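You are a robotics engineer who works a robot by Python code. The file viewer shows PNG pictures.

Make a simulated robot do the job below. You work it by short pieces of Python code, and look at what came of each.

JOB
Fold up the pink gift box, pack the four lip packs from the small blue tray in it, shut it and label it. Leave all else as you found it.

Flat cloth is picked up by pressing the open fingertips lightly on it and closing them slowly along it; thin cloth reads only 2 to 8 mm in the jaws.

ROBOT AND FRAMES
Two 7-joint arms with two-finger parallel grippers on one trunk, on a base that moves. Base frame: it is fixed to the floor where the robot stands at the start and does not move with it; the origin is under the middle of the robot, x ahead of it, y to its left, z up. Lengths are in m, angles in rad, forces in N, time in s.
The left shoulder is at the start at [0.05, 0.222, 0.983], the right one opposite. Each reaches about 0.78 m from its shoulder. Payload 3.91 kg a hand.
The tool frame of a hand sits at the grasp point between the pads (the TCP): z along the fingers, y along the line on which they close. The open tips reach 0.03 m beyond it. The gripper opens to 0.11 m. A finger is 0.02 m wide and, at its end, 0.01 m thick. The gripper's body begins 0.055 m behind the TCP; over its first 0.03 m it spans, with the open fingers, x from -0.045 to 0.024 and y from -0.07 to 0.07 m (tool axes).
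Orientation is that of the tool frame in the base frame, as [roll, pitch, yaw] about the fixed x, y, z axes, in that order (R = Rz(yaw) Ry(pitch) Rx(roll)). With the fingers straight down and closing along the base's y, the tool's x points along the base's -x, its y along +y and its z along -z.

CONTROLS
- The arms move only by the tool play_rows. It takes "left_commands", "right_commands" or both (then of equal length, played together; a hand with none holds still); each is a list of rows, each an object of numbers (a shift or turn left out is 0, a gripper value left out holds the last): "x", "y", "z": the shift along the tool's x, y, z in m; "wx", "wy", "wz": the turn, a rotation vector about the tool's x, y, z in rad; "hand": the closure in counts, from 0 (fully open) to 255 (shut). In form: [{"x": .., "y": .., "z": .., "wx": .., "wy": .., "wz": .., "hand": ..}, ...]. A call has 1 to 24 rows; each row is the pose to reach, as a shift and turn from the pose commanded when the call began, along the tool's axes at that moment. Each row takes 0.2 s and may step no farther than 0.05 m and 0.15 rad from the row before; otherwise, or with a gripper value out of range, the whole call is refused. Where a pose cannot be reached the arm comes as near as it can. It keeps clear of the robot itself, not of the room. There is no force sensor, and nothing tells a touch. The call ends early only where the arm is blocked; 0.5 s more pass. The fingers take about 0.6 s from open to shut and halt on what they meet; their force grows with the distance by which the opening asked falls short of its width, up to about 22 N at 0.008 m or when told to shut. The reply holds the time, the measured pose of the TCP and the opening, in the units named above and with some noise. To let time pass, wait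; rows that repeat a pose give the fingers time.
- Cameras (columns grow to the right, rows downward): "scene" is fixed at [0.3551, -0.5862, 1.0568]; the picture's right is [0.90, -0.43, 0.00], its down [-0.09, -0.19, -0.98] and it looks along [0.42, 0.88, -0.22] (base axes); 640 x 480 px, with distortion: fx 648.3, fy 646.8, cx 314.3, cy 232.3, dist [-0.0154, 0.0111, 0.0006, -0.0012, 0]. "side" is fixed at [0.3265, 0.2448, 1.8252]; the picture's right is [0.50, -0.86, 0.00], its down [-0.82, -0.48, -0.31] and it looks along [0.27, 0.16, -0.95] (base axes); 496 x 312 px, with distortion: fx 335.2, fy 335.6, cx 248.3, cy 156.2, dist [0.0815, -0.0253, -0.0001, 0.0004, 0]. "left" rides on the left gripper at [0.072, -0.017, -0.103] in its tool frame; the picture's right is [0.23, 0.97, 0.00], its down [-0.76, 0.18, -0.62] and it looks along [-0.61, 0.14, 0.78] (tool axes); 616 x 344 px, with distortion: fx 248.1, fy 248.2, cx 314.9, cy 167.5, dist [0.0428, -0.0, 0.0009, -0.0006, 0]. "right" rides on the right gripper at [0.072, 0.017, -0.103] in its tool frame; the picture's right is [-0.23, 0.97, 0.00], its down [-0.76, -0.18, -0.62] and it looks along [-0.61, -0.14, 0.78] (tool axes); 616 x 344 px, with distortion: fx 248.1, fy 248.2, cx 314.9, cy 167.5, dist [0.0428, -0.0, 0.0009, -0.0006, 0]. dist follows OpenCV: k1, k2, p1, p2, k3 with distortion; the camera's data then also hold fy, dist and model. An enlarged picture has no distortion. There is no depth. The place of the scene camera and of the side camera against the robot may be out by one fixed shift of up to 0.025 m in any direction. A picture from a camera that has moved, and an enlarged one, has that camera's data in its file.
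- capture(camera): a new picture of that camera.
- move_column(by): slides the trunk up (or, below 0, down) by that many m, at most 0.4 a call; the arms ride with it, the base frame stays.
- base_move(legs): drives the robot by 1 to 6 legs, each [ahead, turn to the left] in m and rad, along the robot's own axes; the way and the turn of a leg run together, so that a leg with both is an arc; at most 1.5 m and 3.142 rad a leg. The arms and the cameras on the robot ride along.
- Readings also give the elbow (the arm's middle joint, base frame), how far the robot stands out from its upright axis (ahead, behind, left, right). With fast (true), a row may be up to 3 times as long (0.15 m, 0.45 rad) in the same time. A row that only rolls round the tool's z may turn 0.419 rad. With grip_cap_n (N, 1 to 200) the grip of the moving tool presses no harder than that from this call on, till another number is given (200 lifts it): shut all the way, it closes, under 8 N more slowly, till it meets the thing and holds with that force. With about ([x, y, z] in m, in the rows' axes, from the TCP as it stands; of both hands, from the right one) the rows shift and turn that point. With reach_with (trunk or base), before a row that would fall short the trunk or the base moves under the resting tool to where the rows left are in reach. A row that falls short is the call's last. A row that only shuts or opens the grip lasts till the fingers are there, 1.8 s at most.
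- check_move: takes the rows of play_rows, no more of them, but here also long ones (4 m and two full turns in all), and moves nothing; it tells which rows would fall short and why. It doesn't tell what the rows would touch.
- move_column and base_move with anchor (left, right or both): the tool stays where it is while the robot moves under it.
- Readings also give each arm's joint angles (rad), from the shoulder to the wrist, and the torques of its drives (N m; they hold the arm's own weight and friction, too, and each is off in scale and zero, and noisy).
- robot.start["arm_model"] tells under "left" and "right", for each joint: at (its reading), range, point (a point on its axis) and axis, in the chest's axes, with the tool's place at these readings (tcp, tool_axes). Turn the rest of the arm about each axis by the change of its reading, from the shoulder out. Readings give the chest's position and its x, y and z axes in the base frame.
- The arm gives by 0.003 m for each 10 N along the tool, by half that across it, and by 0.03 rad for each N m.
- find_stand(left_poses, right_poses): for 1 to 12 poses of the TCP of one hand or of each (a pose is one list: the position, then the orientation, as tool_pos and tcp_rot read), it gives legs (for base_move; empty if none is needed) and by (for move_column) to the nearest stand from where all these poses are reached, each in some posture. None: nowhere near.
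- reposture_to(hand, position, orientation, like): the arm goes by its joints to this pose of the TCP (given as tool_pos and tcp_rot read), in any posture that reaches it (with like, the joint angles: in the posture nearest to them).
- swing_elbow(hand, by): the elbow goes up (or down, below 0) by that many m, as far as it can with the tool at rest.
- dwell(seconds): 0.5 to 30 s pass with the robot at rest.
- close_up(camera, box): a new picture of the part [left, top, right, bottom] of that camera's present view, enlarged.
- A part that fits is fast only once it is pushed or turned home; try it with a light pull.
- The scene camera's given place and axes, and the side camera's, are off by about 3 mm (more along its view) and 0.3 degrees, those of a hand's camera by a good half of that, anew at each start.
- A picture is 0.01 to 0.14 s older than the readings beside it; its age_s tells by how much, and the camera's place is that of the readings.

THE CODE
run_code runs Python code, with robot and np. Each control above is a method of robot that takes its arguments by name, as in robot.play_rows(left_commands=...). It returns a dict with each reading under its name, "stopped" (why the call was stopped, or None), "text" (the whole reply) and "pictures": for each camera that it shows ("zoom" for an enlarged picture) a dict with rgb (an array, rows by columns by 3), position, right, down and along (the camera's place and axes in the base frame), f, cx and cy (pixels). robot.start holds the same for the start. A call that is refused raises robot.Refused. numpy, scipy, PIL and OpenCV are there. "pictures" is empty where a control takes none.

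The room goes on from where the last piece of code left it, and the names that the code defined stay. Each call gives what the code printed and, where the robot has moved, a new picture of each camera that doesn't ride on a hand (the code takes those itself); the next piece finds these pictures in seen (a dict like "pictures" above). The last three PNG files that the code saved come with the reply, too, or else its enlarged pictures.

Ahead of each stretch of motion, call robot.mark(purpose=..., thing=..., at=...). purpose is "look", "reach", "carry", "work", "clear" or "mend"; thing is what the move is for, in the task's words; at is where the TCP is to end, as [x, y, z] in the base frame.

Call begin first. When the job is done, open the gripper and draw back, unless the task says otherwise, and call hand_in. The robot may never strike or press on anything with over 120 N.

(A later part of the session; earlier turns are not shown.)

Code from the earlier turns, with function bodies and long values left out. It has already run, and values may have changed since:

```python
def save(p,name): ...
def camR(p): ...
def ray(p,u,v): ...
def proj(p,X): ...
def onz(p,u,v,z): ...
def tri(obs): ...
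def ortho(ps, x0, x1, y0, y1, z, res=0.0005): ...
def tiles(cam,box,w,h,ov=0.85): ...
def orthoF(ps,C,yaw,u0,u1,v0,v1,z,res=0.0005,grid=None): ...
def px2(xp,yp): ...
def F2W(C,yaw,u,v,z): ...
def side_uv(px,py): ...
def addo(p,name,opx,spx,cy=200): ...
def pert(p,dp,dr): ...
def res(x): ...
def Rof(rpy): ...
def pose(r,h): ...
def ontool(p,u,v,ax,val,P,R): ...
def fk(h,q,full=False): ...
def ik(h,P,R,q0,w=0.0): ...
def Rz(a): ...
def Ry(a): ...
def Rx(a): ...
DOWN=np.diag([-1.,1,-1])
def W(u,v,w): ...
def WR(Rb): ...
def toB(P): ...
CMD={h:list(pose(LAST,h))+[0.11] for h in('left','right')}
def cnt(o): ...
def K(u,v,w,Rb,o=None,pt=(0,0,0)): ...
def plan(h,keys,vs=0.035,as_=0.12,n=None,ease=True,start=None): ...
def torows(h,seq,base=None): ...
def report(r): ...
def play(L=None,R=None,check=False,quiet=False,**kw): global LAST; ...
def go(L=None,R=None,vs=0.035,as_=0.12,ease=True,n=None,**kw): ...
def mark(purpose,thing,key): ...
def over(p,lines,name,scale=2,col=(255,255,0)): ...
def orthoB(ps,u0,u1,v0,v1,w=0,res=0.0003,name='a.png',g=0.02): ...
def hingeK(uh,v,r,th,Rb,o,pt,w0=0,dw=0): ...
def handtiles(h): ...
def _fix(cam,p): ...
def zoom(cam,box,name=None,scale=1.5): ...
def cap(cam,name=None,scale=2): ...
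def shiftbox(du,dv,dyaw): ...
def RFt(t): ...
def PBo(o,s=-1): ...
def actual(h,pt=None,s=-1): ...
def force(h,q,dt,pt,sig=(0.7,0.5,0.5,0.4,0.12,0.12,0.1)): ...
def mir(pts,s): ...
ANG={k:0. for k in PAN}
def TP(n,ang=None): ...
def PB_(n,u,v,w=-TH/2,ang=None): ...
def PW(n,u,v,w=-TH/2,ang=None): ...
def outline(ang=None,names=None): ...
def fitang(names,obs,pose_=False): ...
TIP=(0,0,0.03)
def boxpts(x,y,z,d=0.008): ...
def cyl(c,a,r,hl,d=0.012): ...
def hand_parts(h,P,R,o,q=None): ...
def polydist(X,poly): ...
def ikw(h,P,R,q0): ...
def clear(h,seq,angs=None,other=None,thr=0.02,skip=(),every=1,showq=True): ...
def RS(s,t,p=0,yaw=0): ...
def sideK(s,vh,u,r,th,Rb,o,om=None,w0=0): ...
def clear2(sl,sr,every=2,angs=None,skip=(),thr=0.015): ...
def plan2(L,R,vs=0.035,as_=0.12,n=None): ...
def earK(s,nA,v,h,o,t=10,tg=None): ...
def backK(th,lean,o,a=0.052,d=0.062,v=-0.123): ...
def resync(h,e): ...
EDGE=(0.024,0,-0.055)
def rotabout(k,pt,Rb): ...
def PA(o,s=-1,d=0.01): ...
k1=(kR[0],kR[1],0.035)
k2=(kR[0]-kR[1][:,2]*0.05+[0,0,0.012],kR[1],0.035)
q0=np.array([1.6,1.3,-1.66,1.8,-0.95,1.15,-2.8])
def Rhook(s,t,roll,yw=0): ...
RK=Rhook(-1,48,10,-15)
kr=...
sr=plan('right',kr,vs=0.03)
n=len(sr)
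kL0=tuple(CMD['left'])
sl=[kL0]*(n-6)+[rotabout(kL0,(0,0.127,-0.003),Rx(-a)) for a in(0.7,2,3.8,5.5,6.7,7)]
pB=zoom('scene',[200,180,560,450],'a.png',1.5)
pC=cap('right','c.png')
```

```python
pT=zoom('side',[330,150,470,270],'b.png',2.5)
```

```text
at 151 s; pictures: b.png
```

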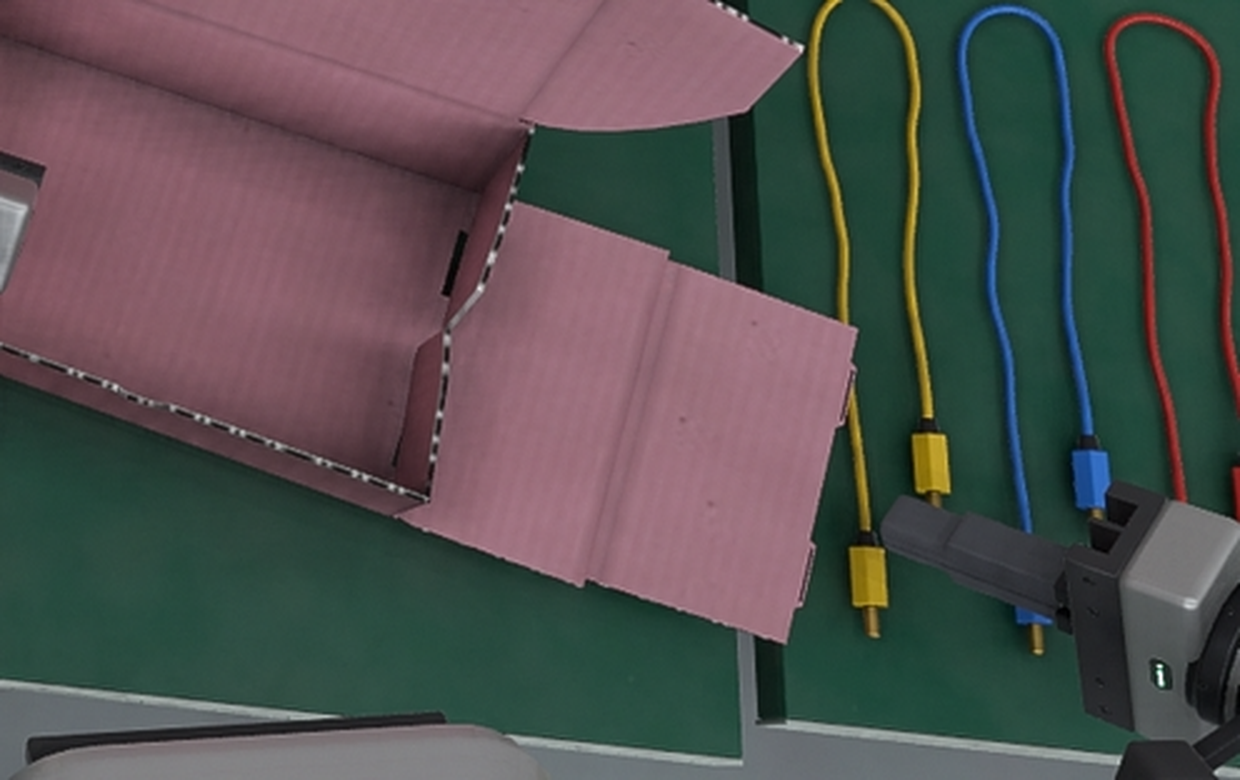

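```python
def T2(*obs):
    X,e=tri([(p,(x+0.5)/sc-0.5,(y+0.5)/sc-0.5) for p,sc,x,y in obs]); return toB(X),np.round(e,4)
print(T2((pB,1.5,510,562),(pT,2.5,785,642))); print(T2((pC,2,792,298),(pT,2.5,857,328)))
print(T2((pC,2,856,153),(pT,2.5,669,251)))
def path1(s,Rk):
    ks=[]
    for th,r,t,roll,yw in[(20,0.157,48,10,-15),(32,0.156,47,9,-13),(46,0.153,42,7,-10),(60,0.150,34,4,-6),(74,0.147,24,2,-3),(87,0.145,15,0,0),(100,0.143,8,0,0)]:
        a=np.radians(th); ks.append(K(0.0,s*(0.127+r*np.cos(a)),r*np.sin(a),Rhook(s,t,roll*Rk,yw*Rk),0.0,PA(0,s)))
    return ks
p1=path1(-1,1)
clear('right',p1,angs=[dict(oR=a,sR=b,iR=b) for a,b in[(17,5),(27,7),(39,8),(52,10),(65,11),(78,12),(90,13)]])
```

```text
(array([-0.0749, -0.2956,  0.0426]), array([0.0005, 0.0005]))
(array([ 0.0734, -0.2924,  0.0484]), array([0.0006, 0.0006]))
(array([ 0.0805, -0.2067,  0.0394]), array([0.0006, 0.0006]))
0 [ 1.41  1.48 -1.69  1.81 -0.83  0.86 -2.66]  fingers-iR 0
1 [ 1.48  1.46 -1.66  1.85 -0.89  0.93 -2.57]  fingers-iR 0
2 [ 1.57  1.39 -1.62  1.88 -1.    1.04 -2.41]  fingers-iR 0
3 [ 1.68  1.24 -1.61  1.89 -1.11  1.17 -2.28]  fingers-iR 0
4 [ 1.77  1.05 -1.63  1.87 -1.21  1.3  -2.15]  fingers-iR 0
5 [ 1.83  0.86 -1.66  1.81 -1.25  1.4  -2.08]  fingers-iR 2
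6 [ 1.86  0.68 -1.69  1.76 -1.29  1.46 -1.97]  fingers-iR 2
at 151 s; pictures: none, as the robot has not moved
```

```python
ks=[K(0.001,-0.303,0.030,RK,0.0,PA(0)),K(0,-0.279,0.0255,RK,0.0,PA(0))]
sr=plan('right',ks,vs=0.015)
e=sr[-1]
sr2=[K(0,-0.278,w,RK,0.0,PA(0)) for w in(0.030,0.034,0.038,0.042)]
sl=[tuple(CMD['left'])]*len(sr)+[rotabout(kL0,(0,0.127,-0.003),Rx(-a)) for a in(6,4,1.8,0.3)]+[kL0]
sr3=plan('right',p1,vs=0.022,start=sr2[-1],ease=False)
mark('work','right side wall of the pink gift box',p1[-1])
play(sl,sr+sr2+sr3)
pB=zoom('scene',[160,130,520,400],'a.png',1.5); pC=cap('right','c.png'); pT=zoom('side',[240,100,440,270],'b.png',2.5)
```

```text
t 155.6 stopped None chest z 1.0615
L box [0.0076 0.1268 0.0519] err_mm [-1.1  0.6  5.6] rot_err [-0.006  0.    -0.005] grip 0.0029 q [ 1.31  0.72 -1.57  2.07  0.64 -1.32  1.36] tq [ 7.9  1.   3.3 -0.3  0.   0.1  0.1]
R box [-0.0018 -0.1151  0.1701] err_mm [-1.8  1.1  1. ] rot_err [-0.002 -0.004 -0.001] grip 0.0000 q [ 1.89  0.68 -1.74  1.76 -1.27  1.44 -1.97] tq [ 8.6  0.3  6.4 -1.2  0.  -0.5 -0.2]
at 156 s; pictures: scene, side, a.png, c.png, b.png
```

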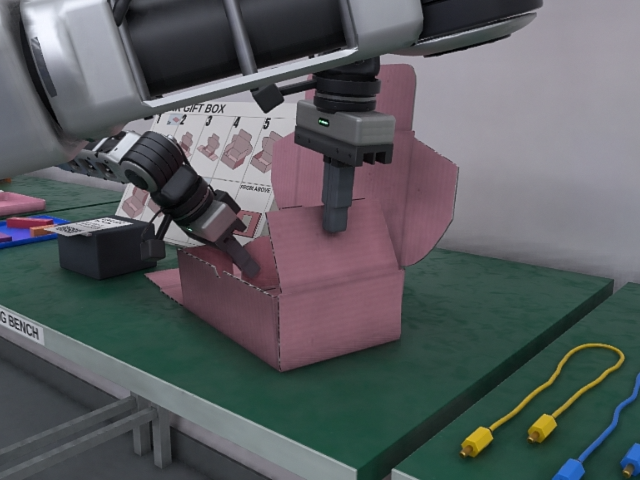

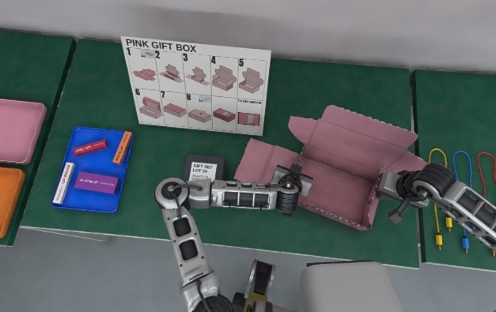

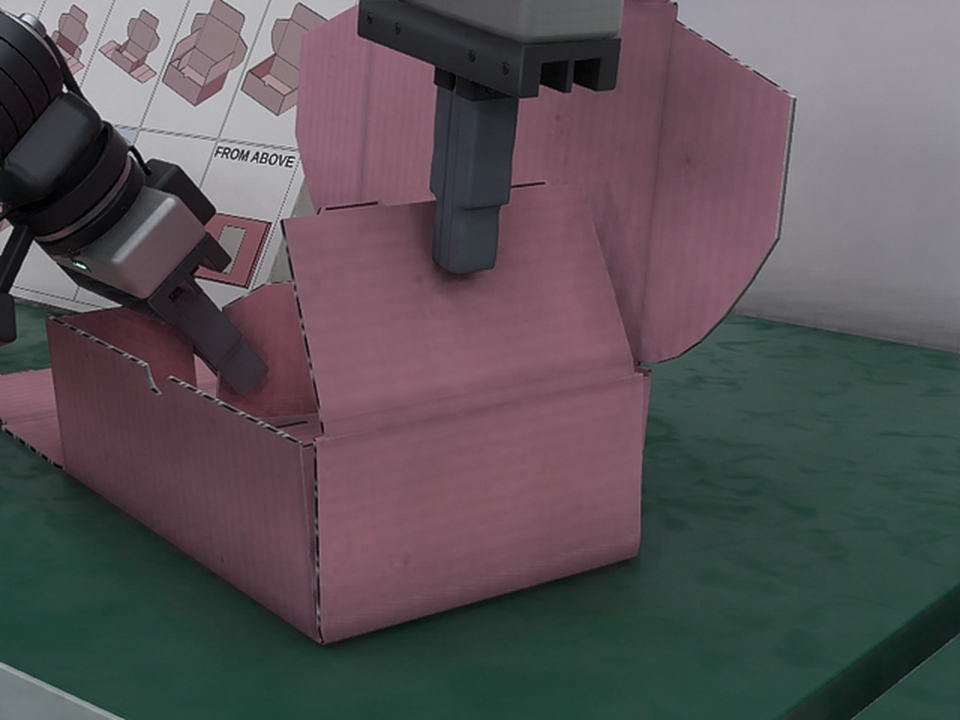

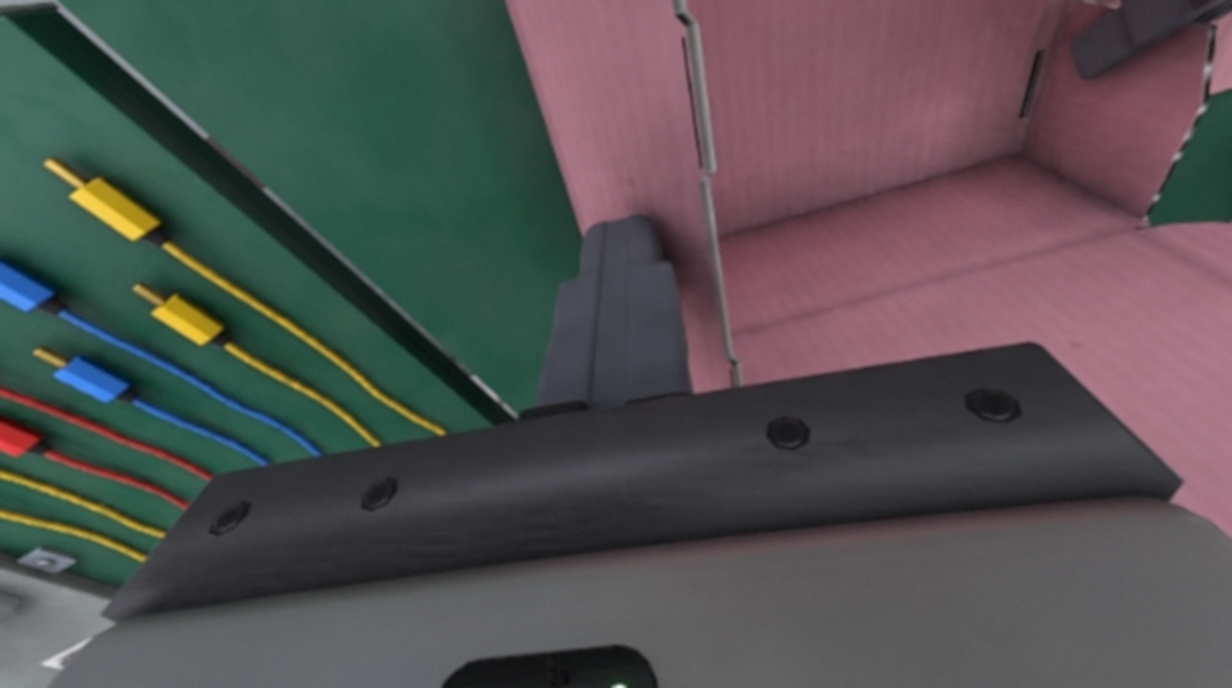

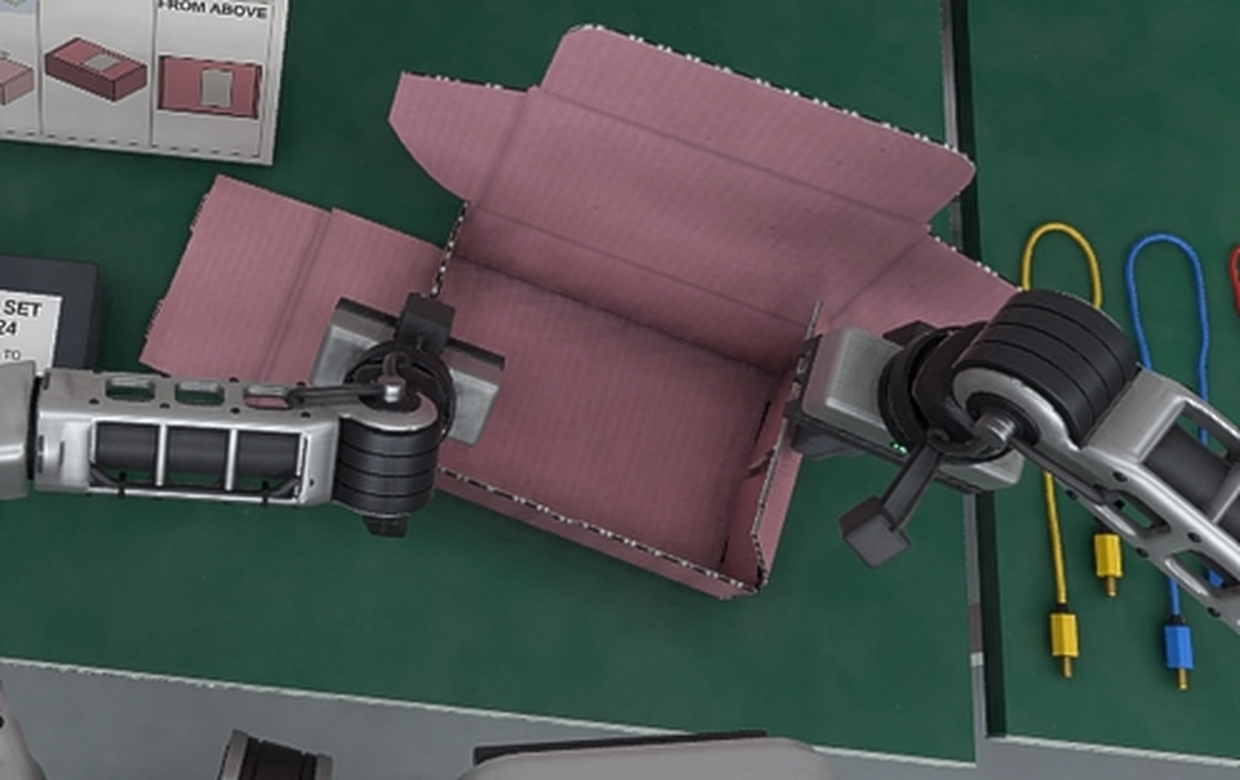

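```python
ANG.update(oR=90,sR=11,iR=11)
fitang(['oR','iR','F','B'],[(pB,1.5,318,439,'oR',-.083,-.2115),(pB,1.5,643,373,'oR',.083,-.2115),(pB,1.5,321,641,'oR',-.083,-.127),(pB,1.5,638,555,'oR',.083,-.127),(pB,1.5,283,220,'iR',-.076,-.299),(pB,1.5,302,443,'F',-.1635,-.125),(pB,1.5,50,318,'F',-.1635,.125),(pB,1.5,794,98,'dR',.291,-.191),(pT,2.5,402,73,'dL',.291,.191),(pT,2.5,217,175,'iL',.076,.299),(pT,2.5,140,361,'iL',-.076,.299),(pT,2.5,762,588,'F',-.1635,-.125)],True)
def path2(s,vc=0.124):
    ks=[]
    for g,r,t,o in[(38,0.063,6,0.012),(55,0.064,4,0.04),(72,0.065,2,0.068),(90,0.066,0,0.085),(105,0.066,0,0.080),(120,0.066,0,0.070),(135,0.066,0,0.057)]:
        a=np.radians(g); ks.append(K(0,s*(vc-r*np.sin(a)),0.086+r*np.cos(a),Rhook(s,t,0),o,PA(o,s,0.005 if g>=90 else 0.008)))
    return ks
p2=path2(-1)
for k in p2: print(toB(k[0]+k[1]@np.array(PBo(k[2],1))),toB(k[0]+k[1]@np.array(PBo(k[2],-1))))
mark('work','right side wall of the pink gift box',p2[-1])
go(R=p2,vs=0.016)
pB=zoom('scene',[160,130,520,400],'a.png',1.5); pC=cap('right','c.png'); pT=zoom('side',[240,100,440,270],'b.png',2.5)
```

```text
{'oR': np.float64(89.4), 'iR': np.float64(16.0), 'F': np.float64(85.5), 'B': np.float64(84.9), 'dx': np.float64(1.6), 'dy': np.float64(0.8), 'dyaw': np.float64(0.1)} res [ 0.5 -0.7  0.6 -0.7 -0.7  0.4 -0.7 -1.2 -0.3 -0.5  1.2  1.4 -0.9 -1.3 -0.2  1.3  0.8  0.   0.9 -0.4  0.2  0.1 -0.8  0.5]
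[ 0.     -0.0932  0.1348] [ 0.     -0.1051  0.1336]
[-0.     -0.0796  0.1222] [-0.     -0.1195  0.1194]
[-0.     -0.0702  0.1058] [-0.     -0.1381  0.1034]
[ 0.    -0.063  0.086] [ 0.    -0.148  0.086]
[-0.     -0.0652  0.0689] [-0.     -0.1452  0.0689]
[ 0.     -0.0718  0.053 ] [ 0.     -0.1418  0.053 ]
[-0.     -0.0823  0.0393] [ 0.     -0.1393  0.0393]
t 158.2 stopped None chest z 1.0644
L box [0.0064 0.126  0.0514] err_mm [-0.9  0.4  5.1] rot_err [-0.002  0.002 -0.003] grip 0.0029 q [ 1.3   0.72 -1.57  2.06  0.63 -1.32  1.36] tq [ 8.4  0.7  3.5 -0.2  0.   0.1  0.2]
R box [ 0.0003 -0.1112  0.0714] err_mm [ 0.3 -0.3  2.1] rot_err [ 0.003  0.004 -0.002] grip 0.0570 q [ 1.74  0.57 -1.87  1.73 -1.45  1.34 -1.9 ] tq [ 8.4  2.2  5.2 -1.6 -0.5  0.1 -0.3]
at 158 s; pictures: scene, side, a.png, c.png, b.png
```

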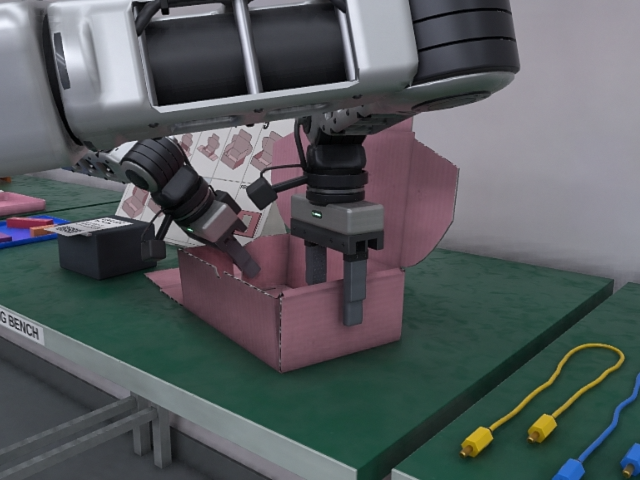

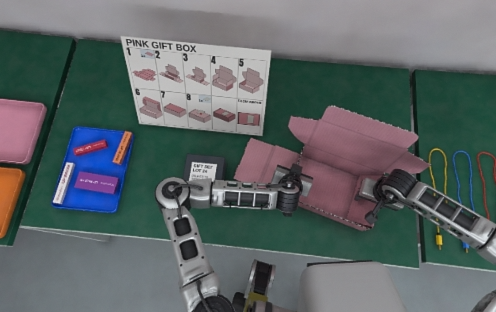

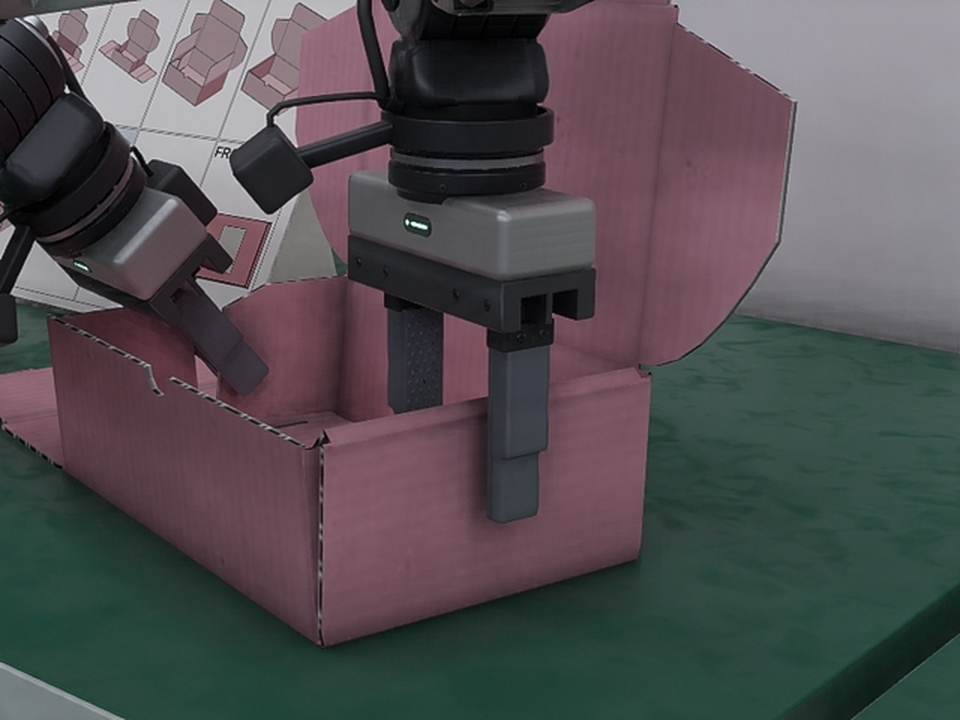

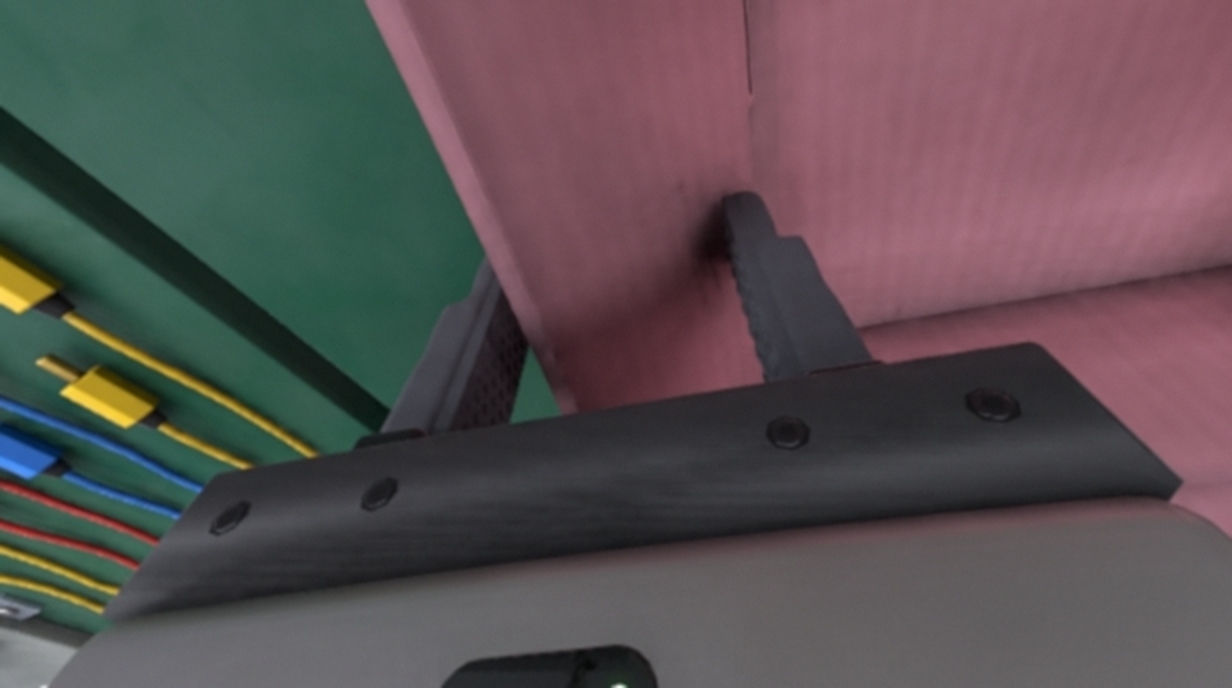

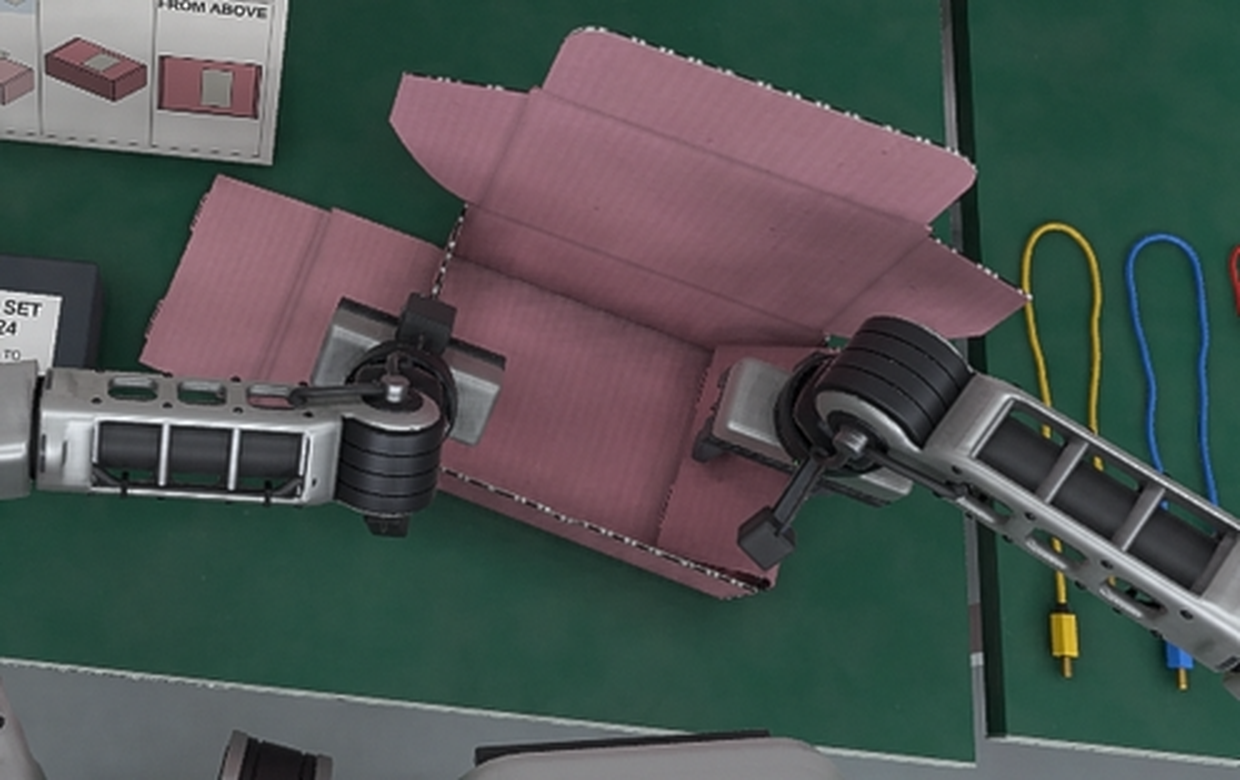

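```python
def path3(s,vc=0.124):
    return [K(0,s*v,w,DOWN,o,TIP) for v,w,o in[(vc-0.0095,0.029,0.042),(vc-0.006,0.021,0.028),(vc-0.002,0.016,0.016),(vc,0.013,0.006),(vc,0.012,0.0)]]
p3=path3(-1)
play(R=p3+[p3[-1]])
pB=zoom('scene',[230,220,450,385],'a.png',1.5); pC=zoom('right',[200,0,480,157],'c.png',2); pT=zoom('side',[330,160,410,235],'b.png',2.5)
```

```text
t 159.8 stopped None chest z 1.0663
L box [0.0064 0.126  0.0514] err_mm [-0.9  0.4  5.1] rot_err [-0.002  0.002 -0.003] grip 0.0029 q [ 1.3   0.71 -1.57  2.06  0.63 -1.32  1.36] tq [8.5 0.5 3.5 0.1 0.3 0.  0.2]
R box [ 0.001  -0.1226  0.0494] err_mm [1.  1.4 7.4] rot_err [ 0.001 -0.004 -0.002] grip 0.0093 q [ 1.71  0.6  -1.9   1.74 -1.5   1.31 -1.92] tq [ 4.   0.3  2.  -1.3 -0.3 -0.5 -0.2]
at 160 s; pictures: scene, side, a.png, c.png, b.png
```

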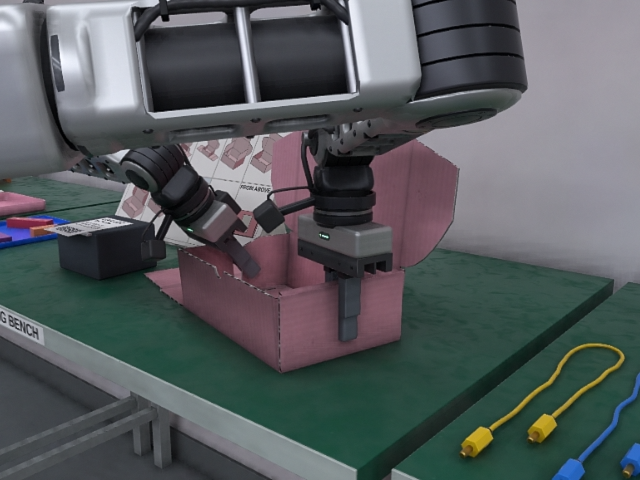

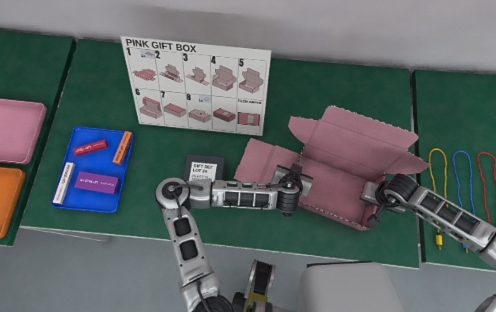

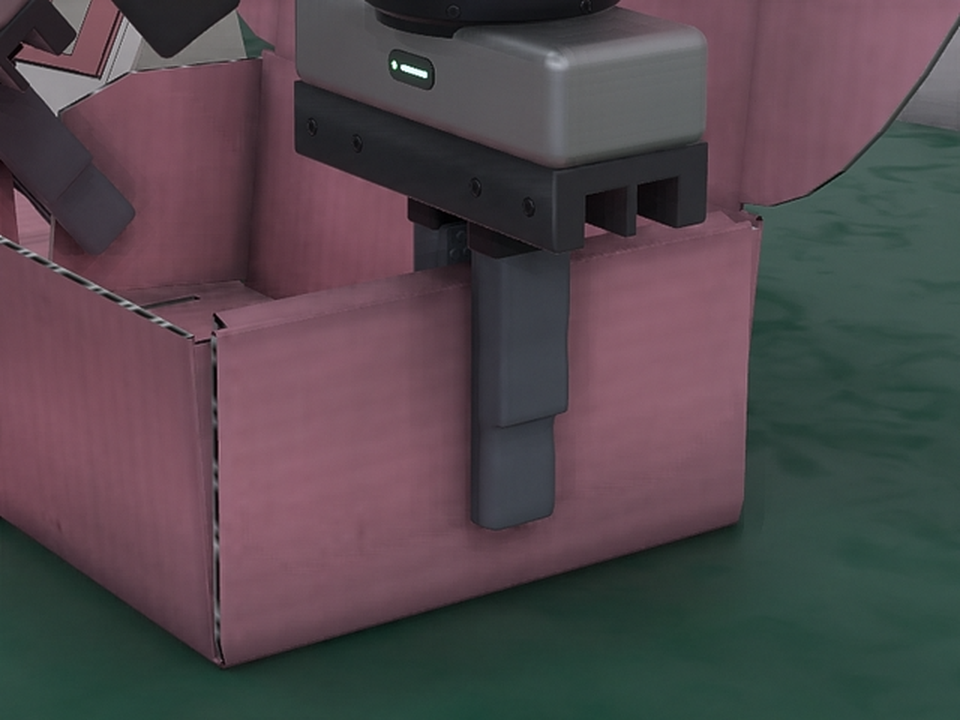

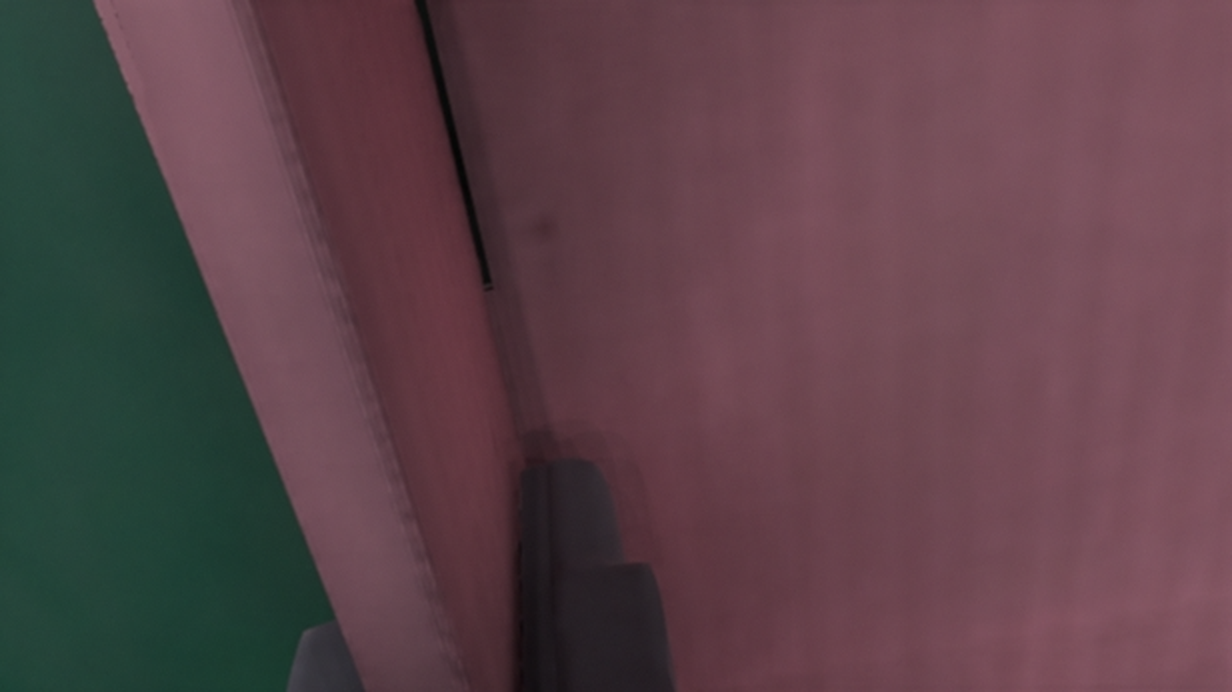

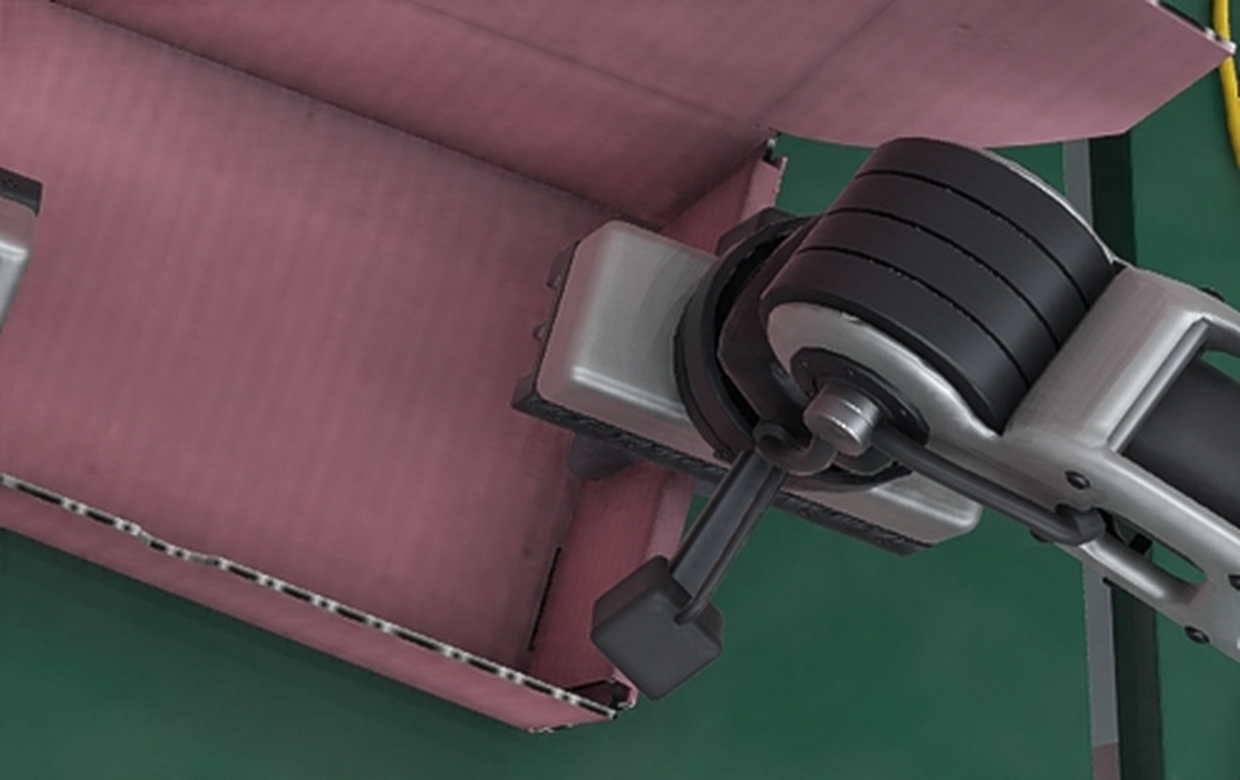

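```python
zoom('scene',[255,270,315,315],'a.png',1.5)
ks=[K(0.002,-0.1235,0.018,Ry(-2)@DOWN,0.009,TIP),K(0.006,-0.1235,0.010,Ry(-8)@DOWN,0.009,TIP),K(0.008,-0.1235,0.002,Ry(-10)@DOWN,0.009,TIP),K(0.008,-0.1235,-0.005,Ry(-10)@DOWN,0.009,TIP),K(0.008,-0.1235,-0.010,Ry(-10)@DOWN,0.009,TIP)]
mark('work','top of the right side wall of the pink gift box',ks[-1])
play(R=ks); print(actual('right',EDGE),actual('right',TIP))
zoom('scene',[255,270,315,315],'b.png',1.5); pC=zoom('right',[200,0,480,157],'c.png',2)
```

```text
t 161.0 stopped None chest z 1.0672
L box [0.0065 0.1259 0.0514] err_mm [-0.8  0.3  5.1] rot_err [-0.002  0.002 -0.003] grip 0.0029 q [ 1.3   0.71 -1.57  2.06  0.63 -1.32  1.36] tq [ 8.6  0.2  3.7  0.4  0.3 -0.   0.2]
R box [ 0.0019 -0.1236  0.0331] err_mm [-0.9 -0.1 13.6] rot_err [ 0.002 -0.001 -0.003] grip 0.0106 q [ 1.71  0.61 -1.97  1.85 -1.72  1.2  -1.76] tq [ 1.2 -0.  -0.4 -2.  -0.5 -1.3 -0.2]
[-0.0314 -0.1235  0.083 ] [ 0.0071 -0.1235  0.0036]
at 161 s; pictures: scene, side, a.png, b.png, c.png
```

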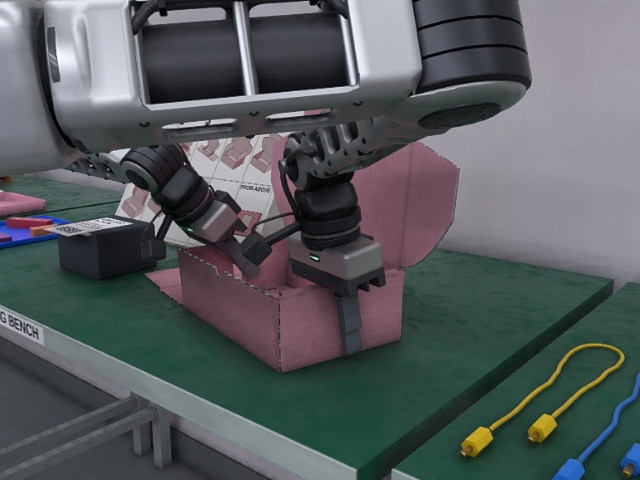

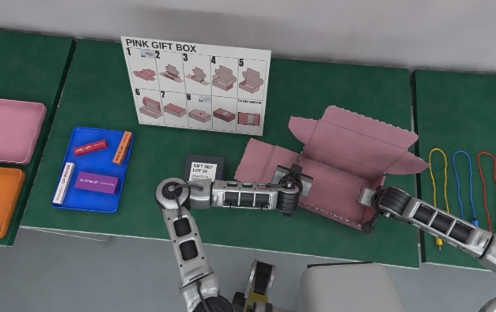

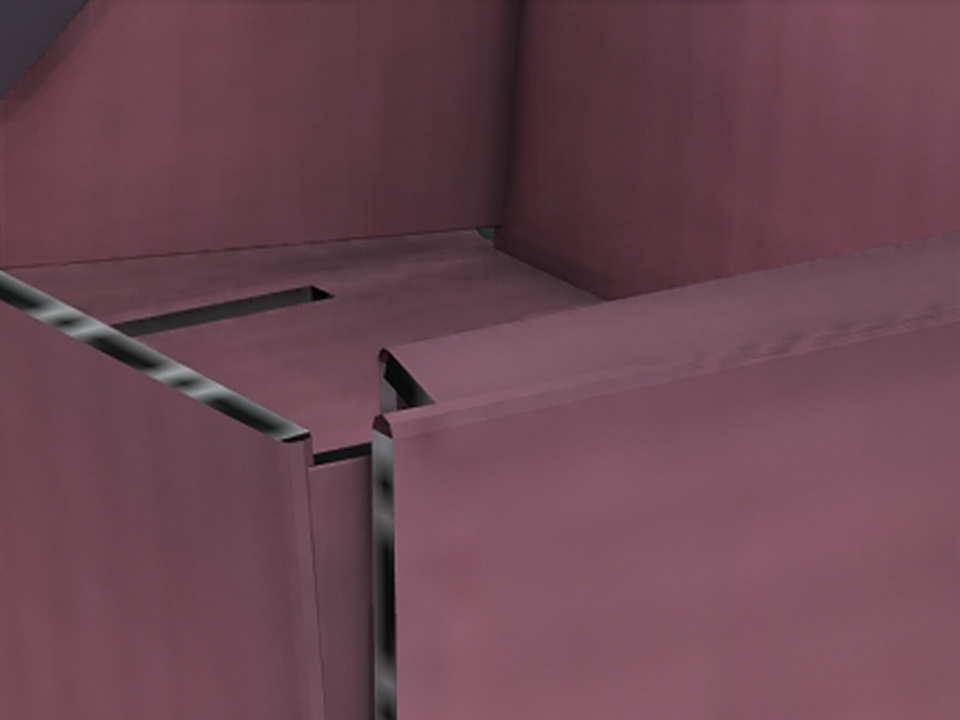

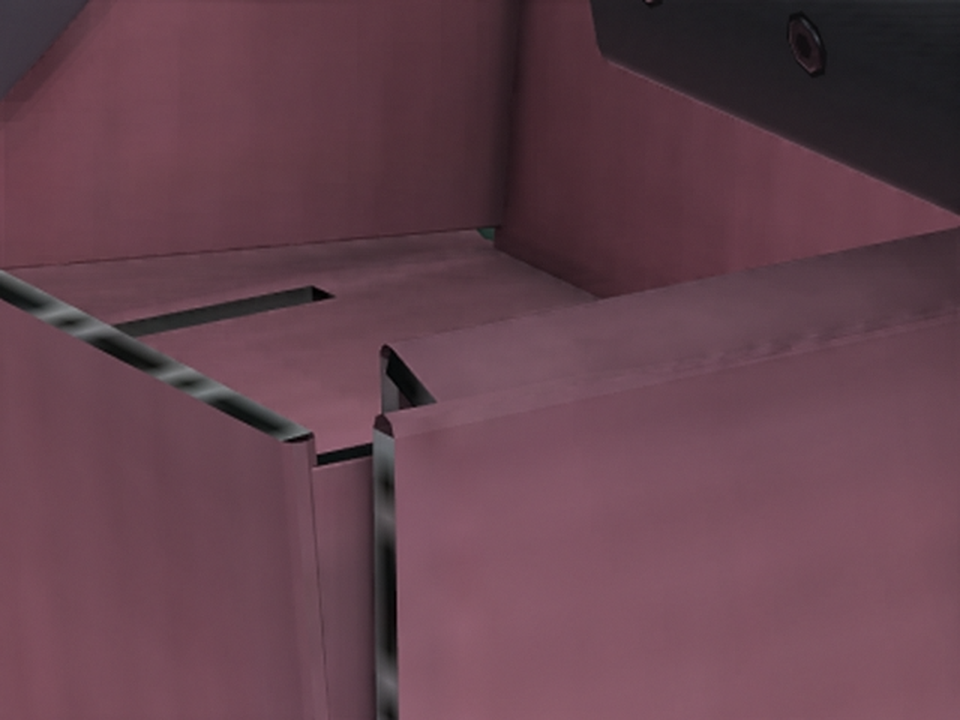

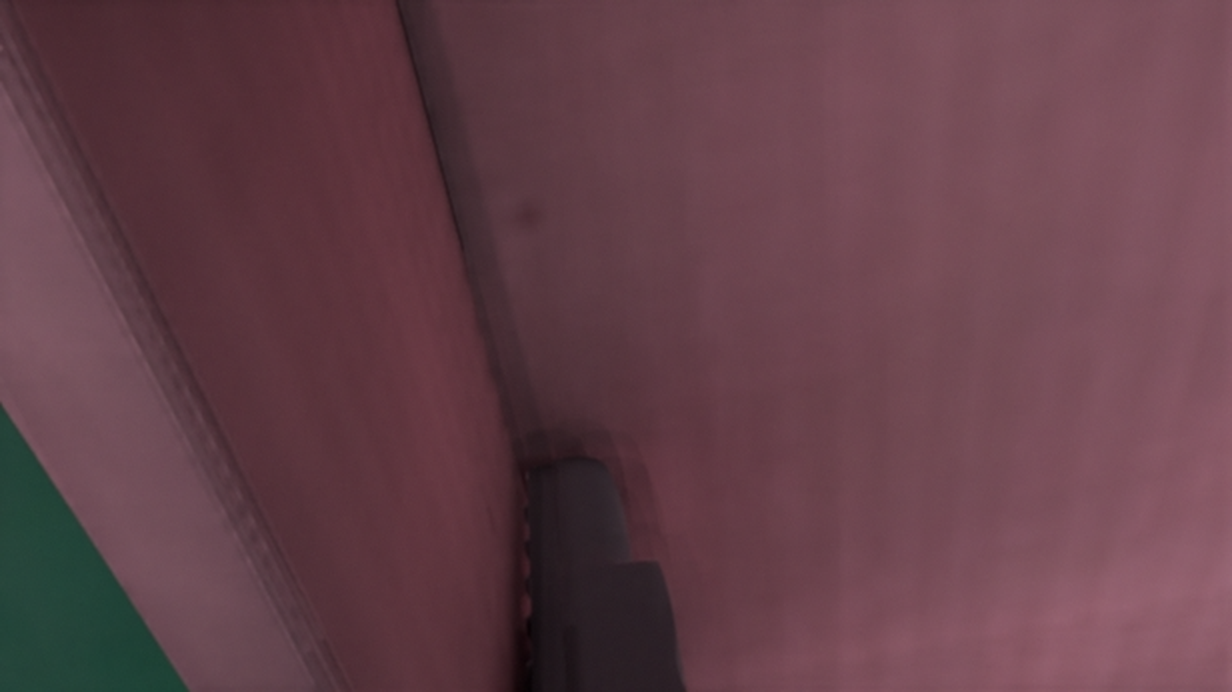

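```python
P,R,_=CMD['right']
play(R=[(P,R,0.0),(P-[0,0,0.003],R,0.0),(P-[0,0,0.005],R,0.0),(P-[0,0,0.005],R,0.0)]); print(actual('right',EDGE),actual('right',TIP))
zoom('scene',[255,270,315,315],'a.png',1.5)
ks=[K(0.008,-0.1235,-0.004,Ry(-10)@DOWN,0.012,TIP),K(0.007,-0.1225,0.008,Ry(-8)@DOWN,0.03,TIP),K(0.004,-0.120,0.025,Ry(-4)@DOWN,0.045,TIP)]
mark('clear','right side wall of the pink gift box',ks[-1])
play(R=ks)
zoom('scene',[255,270,315,315],'b.png',1.5); pC=zoom('right',[200,0,480,157],'c.png',2)
```

```text
t 162.1 stopped None chest z 1.067
L box [0.0064 0.126  0.0514] err_mm [-0.9  0.4  5.1] rot_err [-0.002  0.002 -0.003] grip 0.0029 q [ 1.3   0.71 -1.57  2.06  0.63 -1.32  1.36] tq [ 8.6  0.4  3.6  0.7  0.3 -0.   0.2]
R box [ 0.0019 -0.1239  0.033 ] err_mm [-0.9 -0.4 18.5] rot_err [ 0.006  0.001 -0.002] grip 0.0099 q [ 1.71  0.62 -1.97  1.85 -1.72  1.2  -1.76] tq [-2.4 -2.1 -1.8 -0.6 -0.3 -1.8 -0.2]
[-0.0312 -0.1241  0.083 ] [ 0.0071 -0.1237  0.0035]
t 163.2 stopped None chest z 1.066
L box [0.0084 0.1252 0.0522] err_mm [ 1.1 -0.4  5.9] rot_err [ 0.     0.002 -0.003] grip 0.0029 q [ 1.3   0.71 -1.57  2.06  0.63 -1.32  1.36] tq [ 8.5  0.9  3.7  0.1 -0.3  0.1  0.2]
R box [ 0.0036 -0.1184  0.0565] err_mm [1.7 1.6 1.6] rot_err [ 0.001 -0.002 -0.005] grip 0.0444 q [ 1.74  0.6  -1.91  1.79 -1.55  1.28 -1.86] tq [ 8.9  0.8  5.8 -1.7 -0.3  0.  -0.2]
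at 163 s; pictures: scene, side, a.png, b.png, c.png
```

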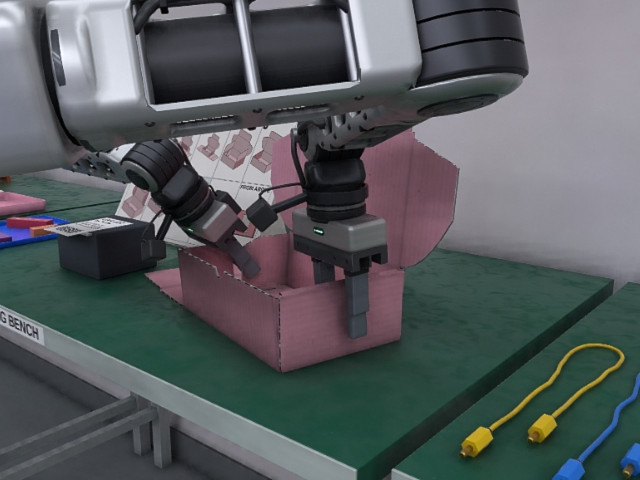

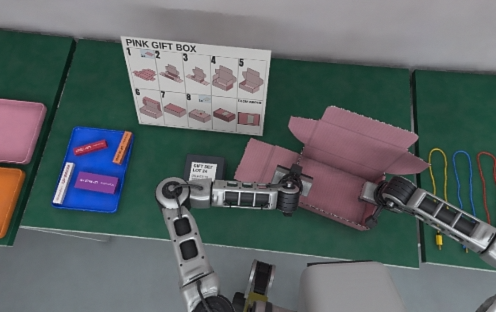

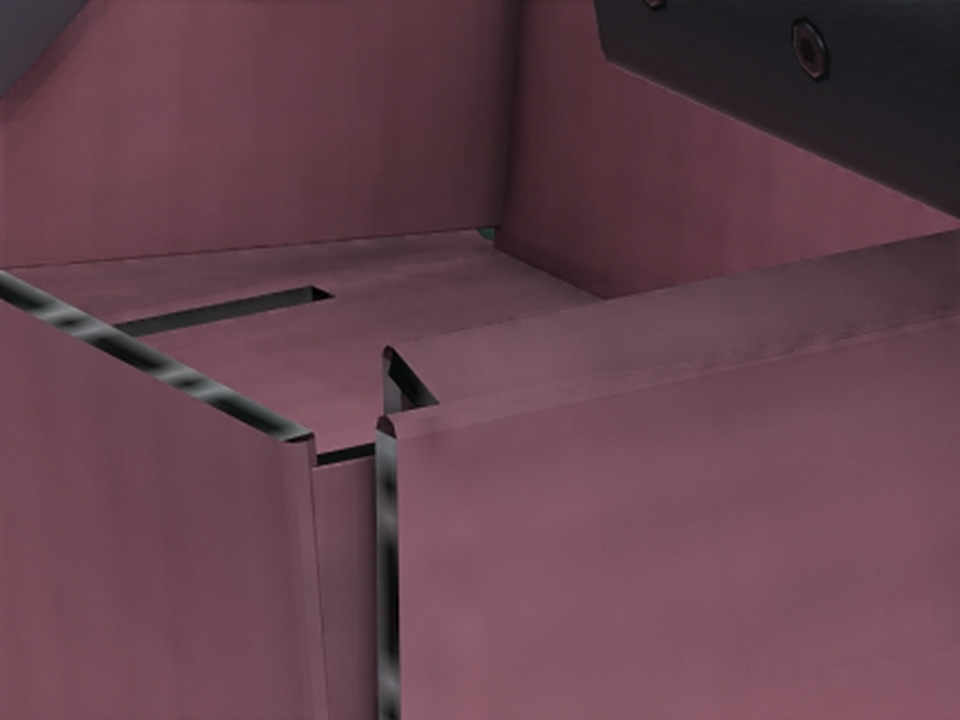

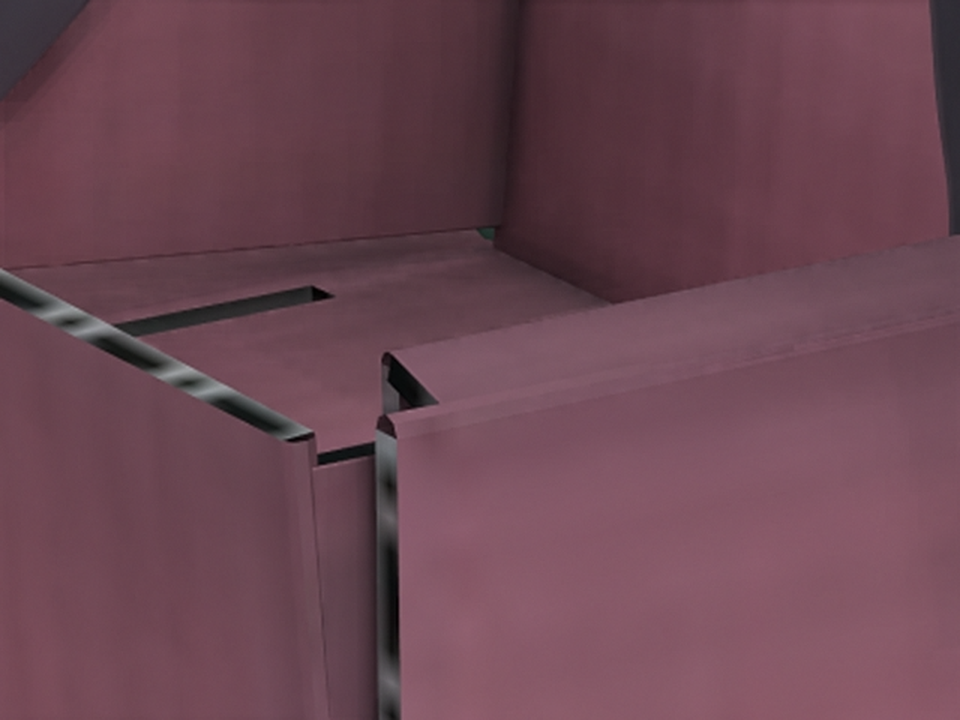

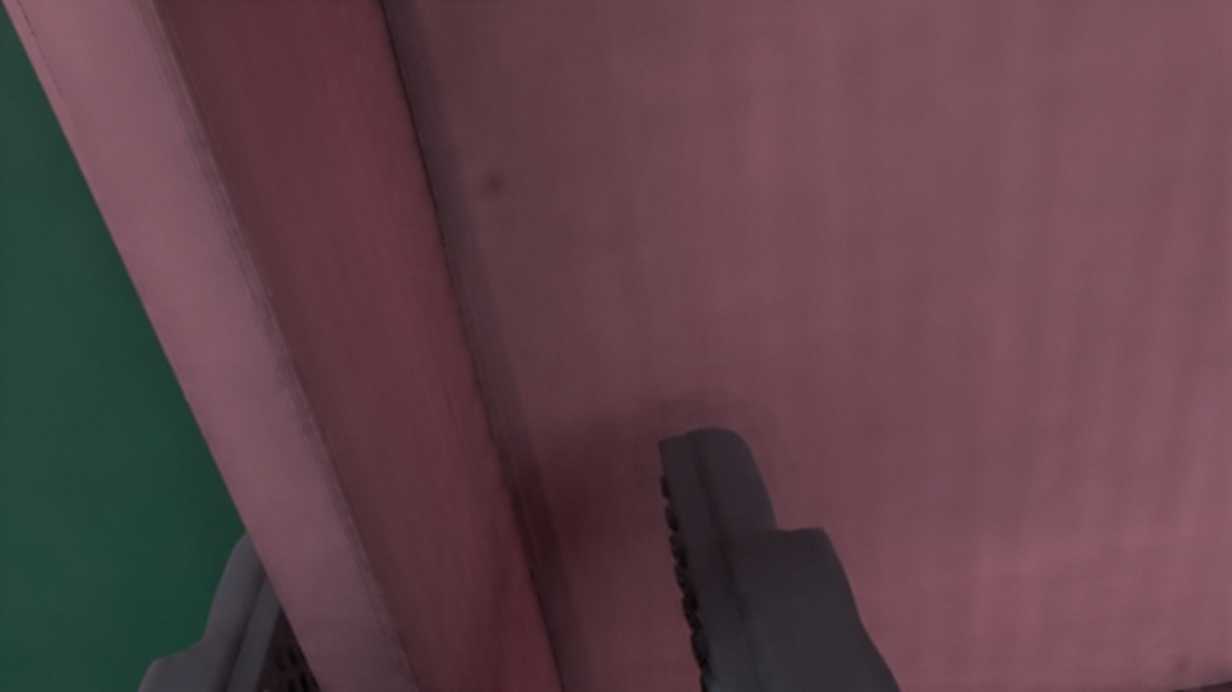

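```python
ANG.update(oR=90,sR=80,iR=100,eFR=90,eBR=90)
pT=zoom('side',[335,165,400,230],'b.png',2.5)
def path1(s,Rk,hi=0):
    ks=[]
    for th,r,t,roll,yw in[(20,0.157,48,10,-15),(32,0.156,47,9,-13),(46,0.153,42,7,-10),(60,0.150,34,4,-6),(74,0.147,24,2,-3),(87,0.145,15,0,0),(100,0.143,8,0,0)][hi:]:
        a=np.radians(th); ks.append(K(0.0,s*(0.127+r*np.cos(a)),r*np.sin(a),Rhook(s,t,roll*Rk,yw*Rk),0.0,PA(0,s)))
    return ks
for roll,yw in[(0,0),(-10,15),(0,12)]:
    RKL=Rhook(1,48,roll,yw); print(roll,yw)
    clear('left',[K(0.0,0.315,0.11,RKL,0.0,PA(0,1)),K(0.0,0.315,0.05,RKL,0.0,PA(0,1)),K(0,0.28,0.035,RKL,0.0,PA(0,1))],thr=0.035,skip=('iL',))
clear('left',path1(1,0),thr=0.03,skip=('iL',))
```

```text
0 0
0 [ 1.07  0.91 -0.76  1.06  1.96 -1.79  0.06]  
1 [ 0.98  0.88 -0.78  1.01  1.94 -1.71 -0.06]  body-disp 34
2 [ 0.92  0.87 -0.78  1.13  1.94 -1.62  0.01]  body-disp 21
-10 15
0 [ 1.    1.11 -0.85  1.34  2.09 -1.47  0.45]  
1 [ 0.9   1.08 -0.88  1.29  2.09 -1.38  0.34]  body-disp 2
2 [ 0.86  1.07 -0.9   1.39  2.06 -1.28  0.4 ]  body-disp 0
0 12
0 [ 0.99  1.06 -0.79  1.28  2.05 -1.55  0.24]  
1 [ 0.89  1.03 -0.81  1.23  2.04 -1.47  0.13]  body-disp 15
2 [ 0.84  1.02 -0.83  1.33  2.02 -1.37  0.19]  body-disp 5
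0 [ 0.94  0.89 -0.78  1.17  1.95 -1.63  0.06]  body-disp 24
1 [ 0.98  0.9  -0.78  1.26  1.95 -1.63  0.17]  body-disp 30
2 [ 1.05  0.89 -0.8   1.39  1.9  -1.63  0.34]  
3 [ 1.15  0.84 -0.85  1.5   1.79 -1.67  0.52]  
4 [ 1.27  0.74 -0.93  1.57  1.67 -1.73  0.7 ]  
5 [ 1.35  0.62 -1.02  1.6   1.58 -1.8   0.84]  
6 [ 1.41  0.49 -1.1   1.58  1.51 -1.85  0.94]
at 163 s; pictures: b.png
```

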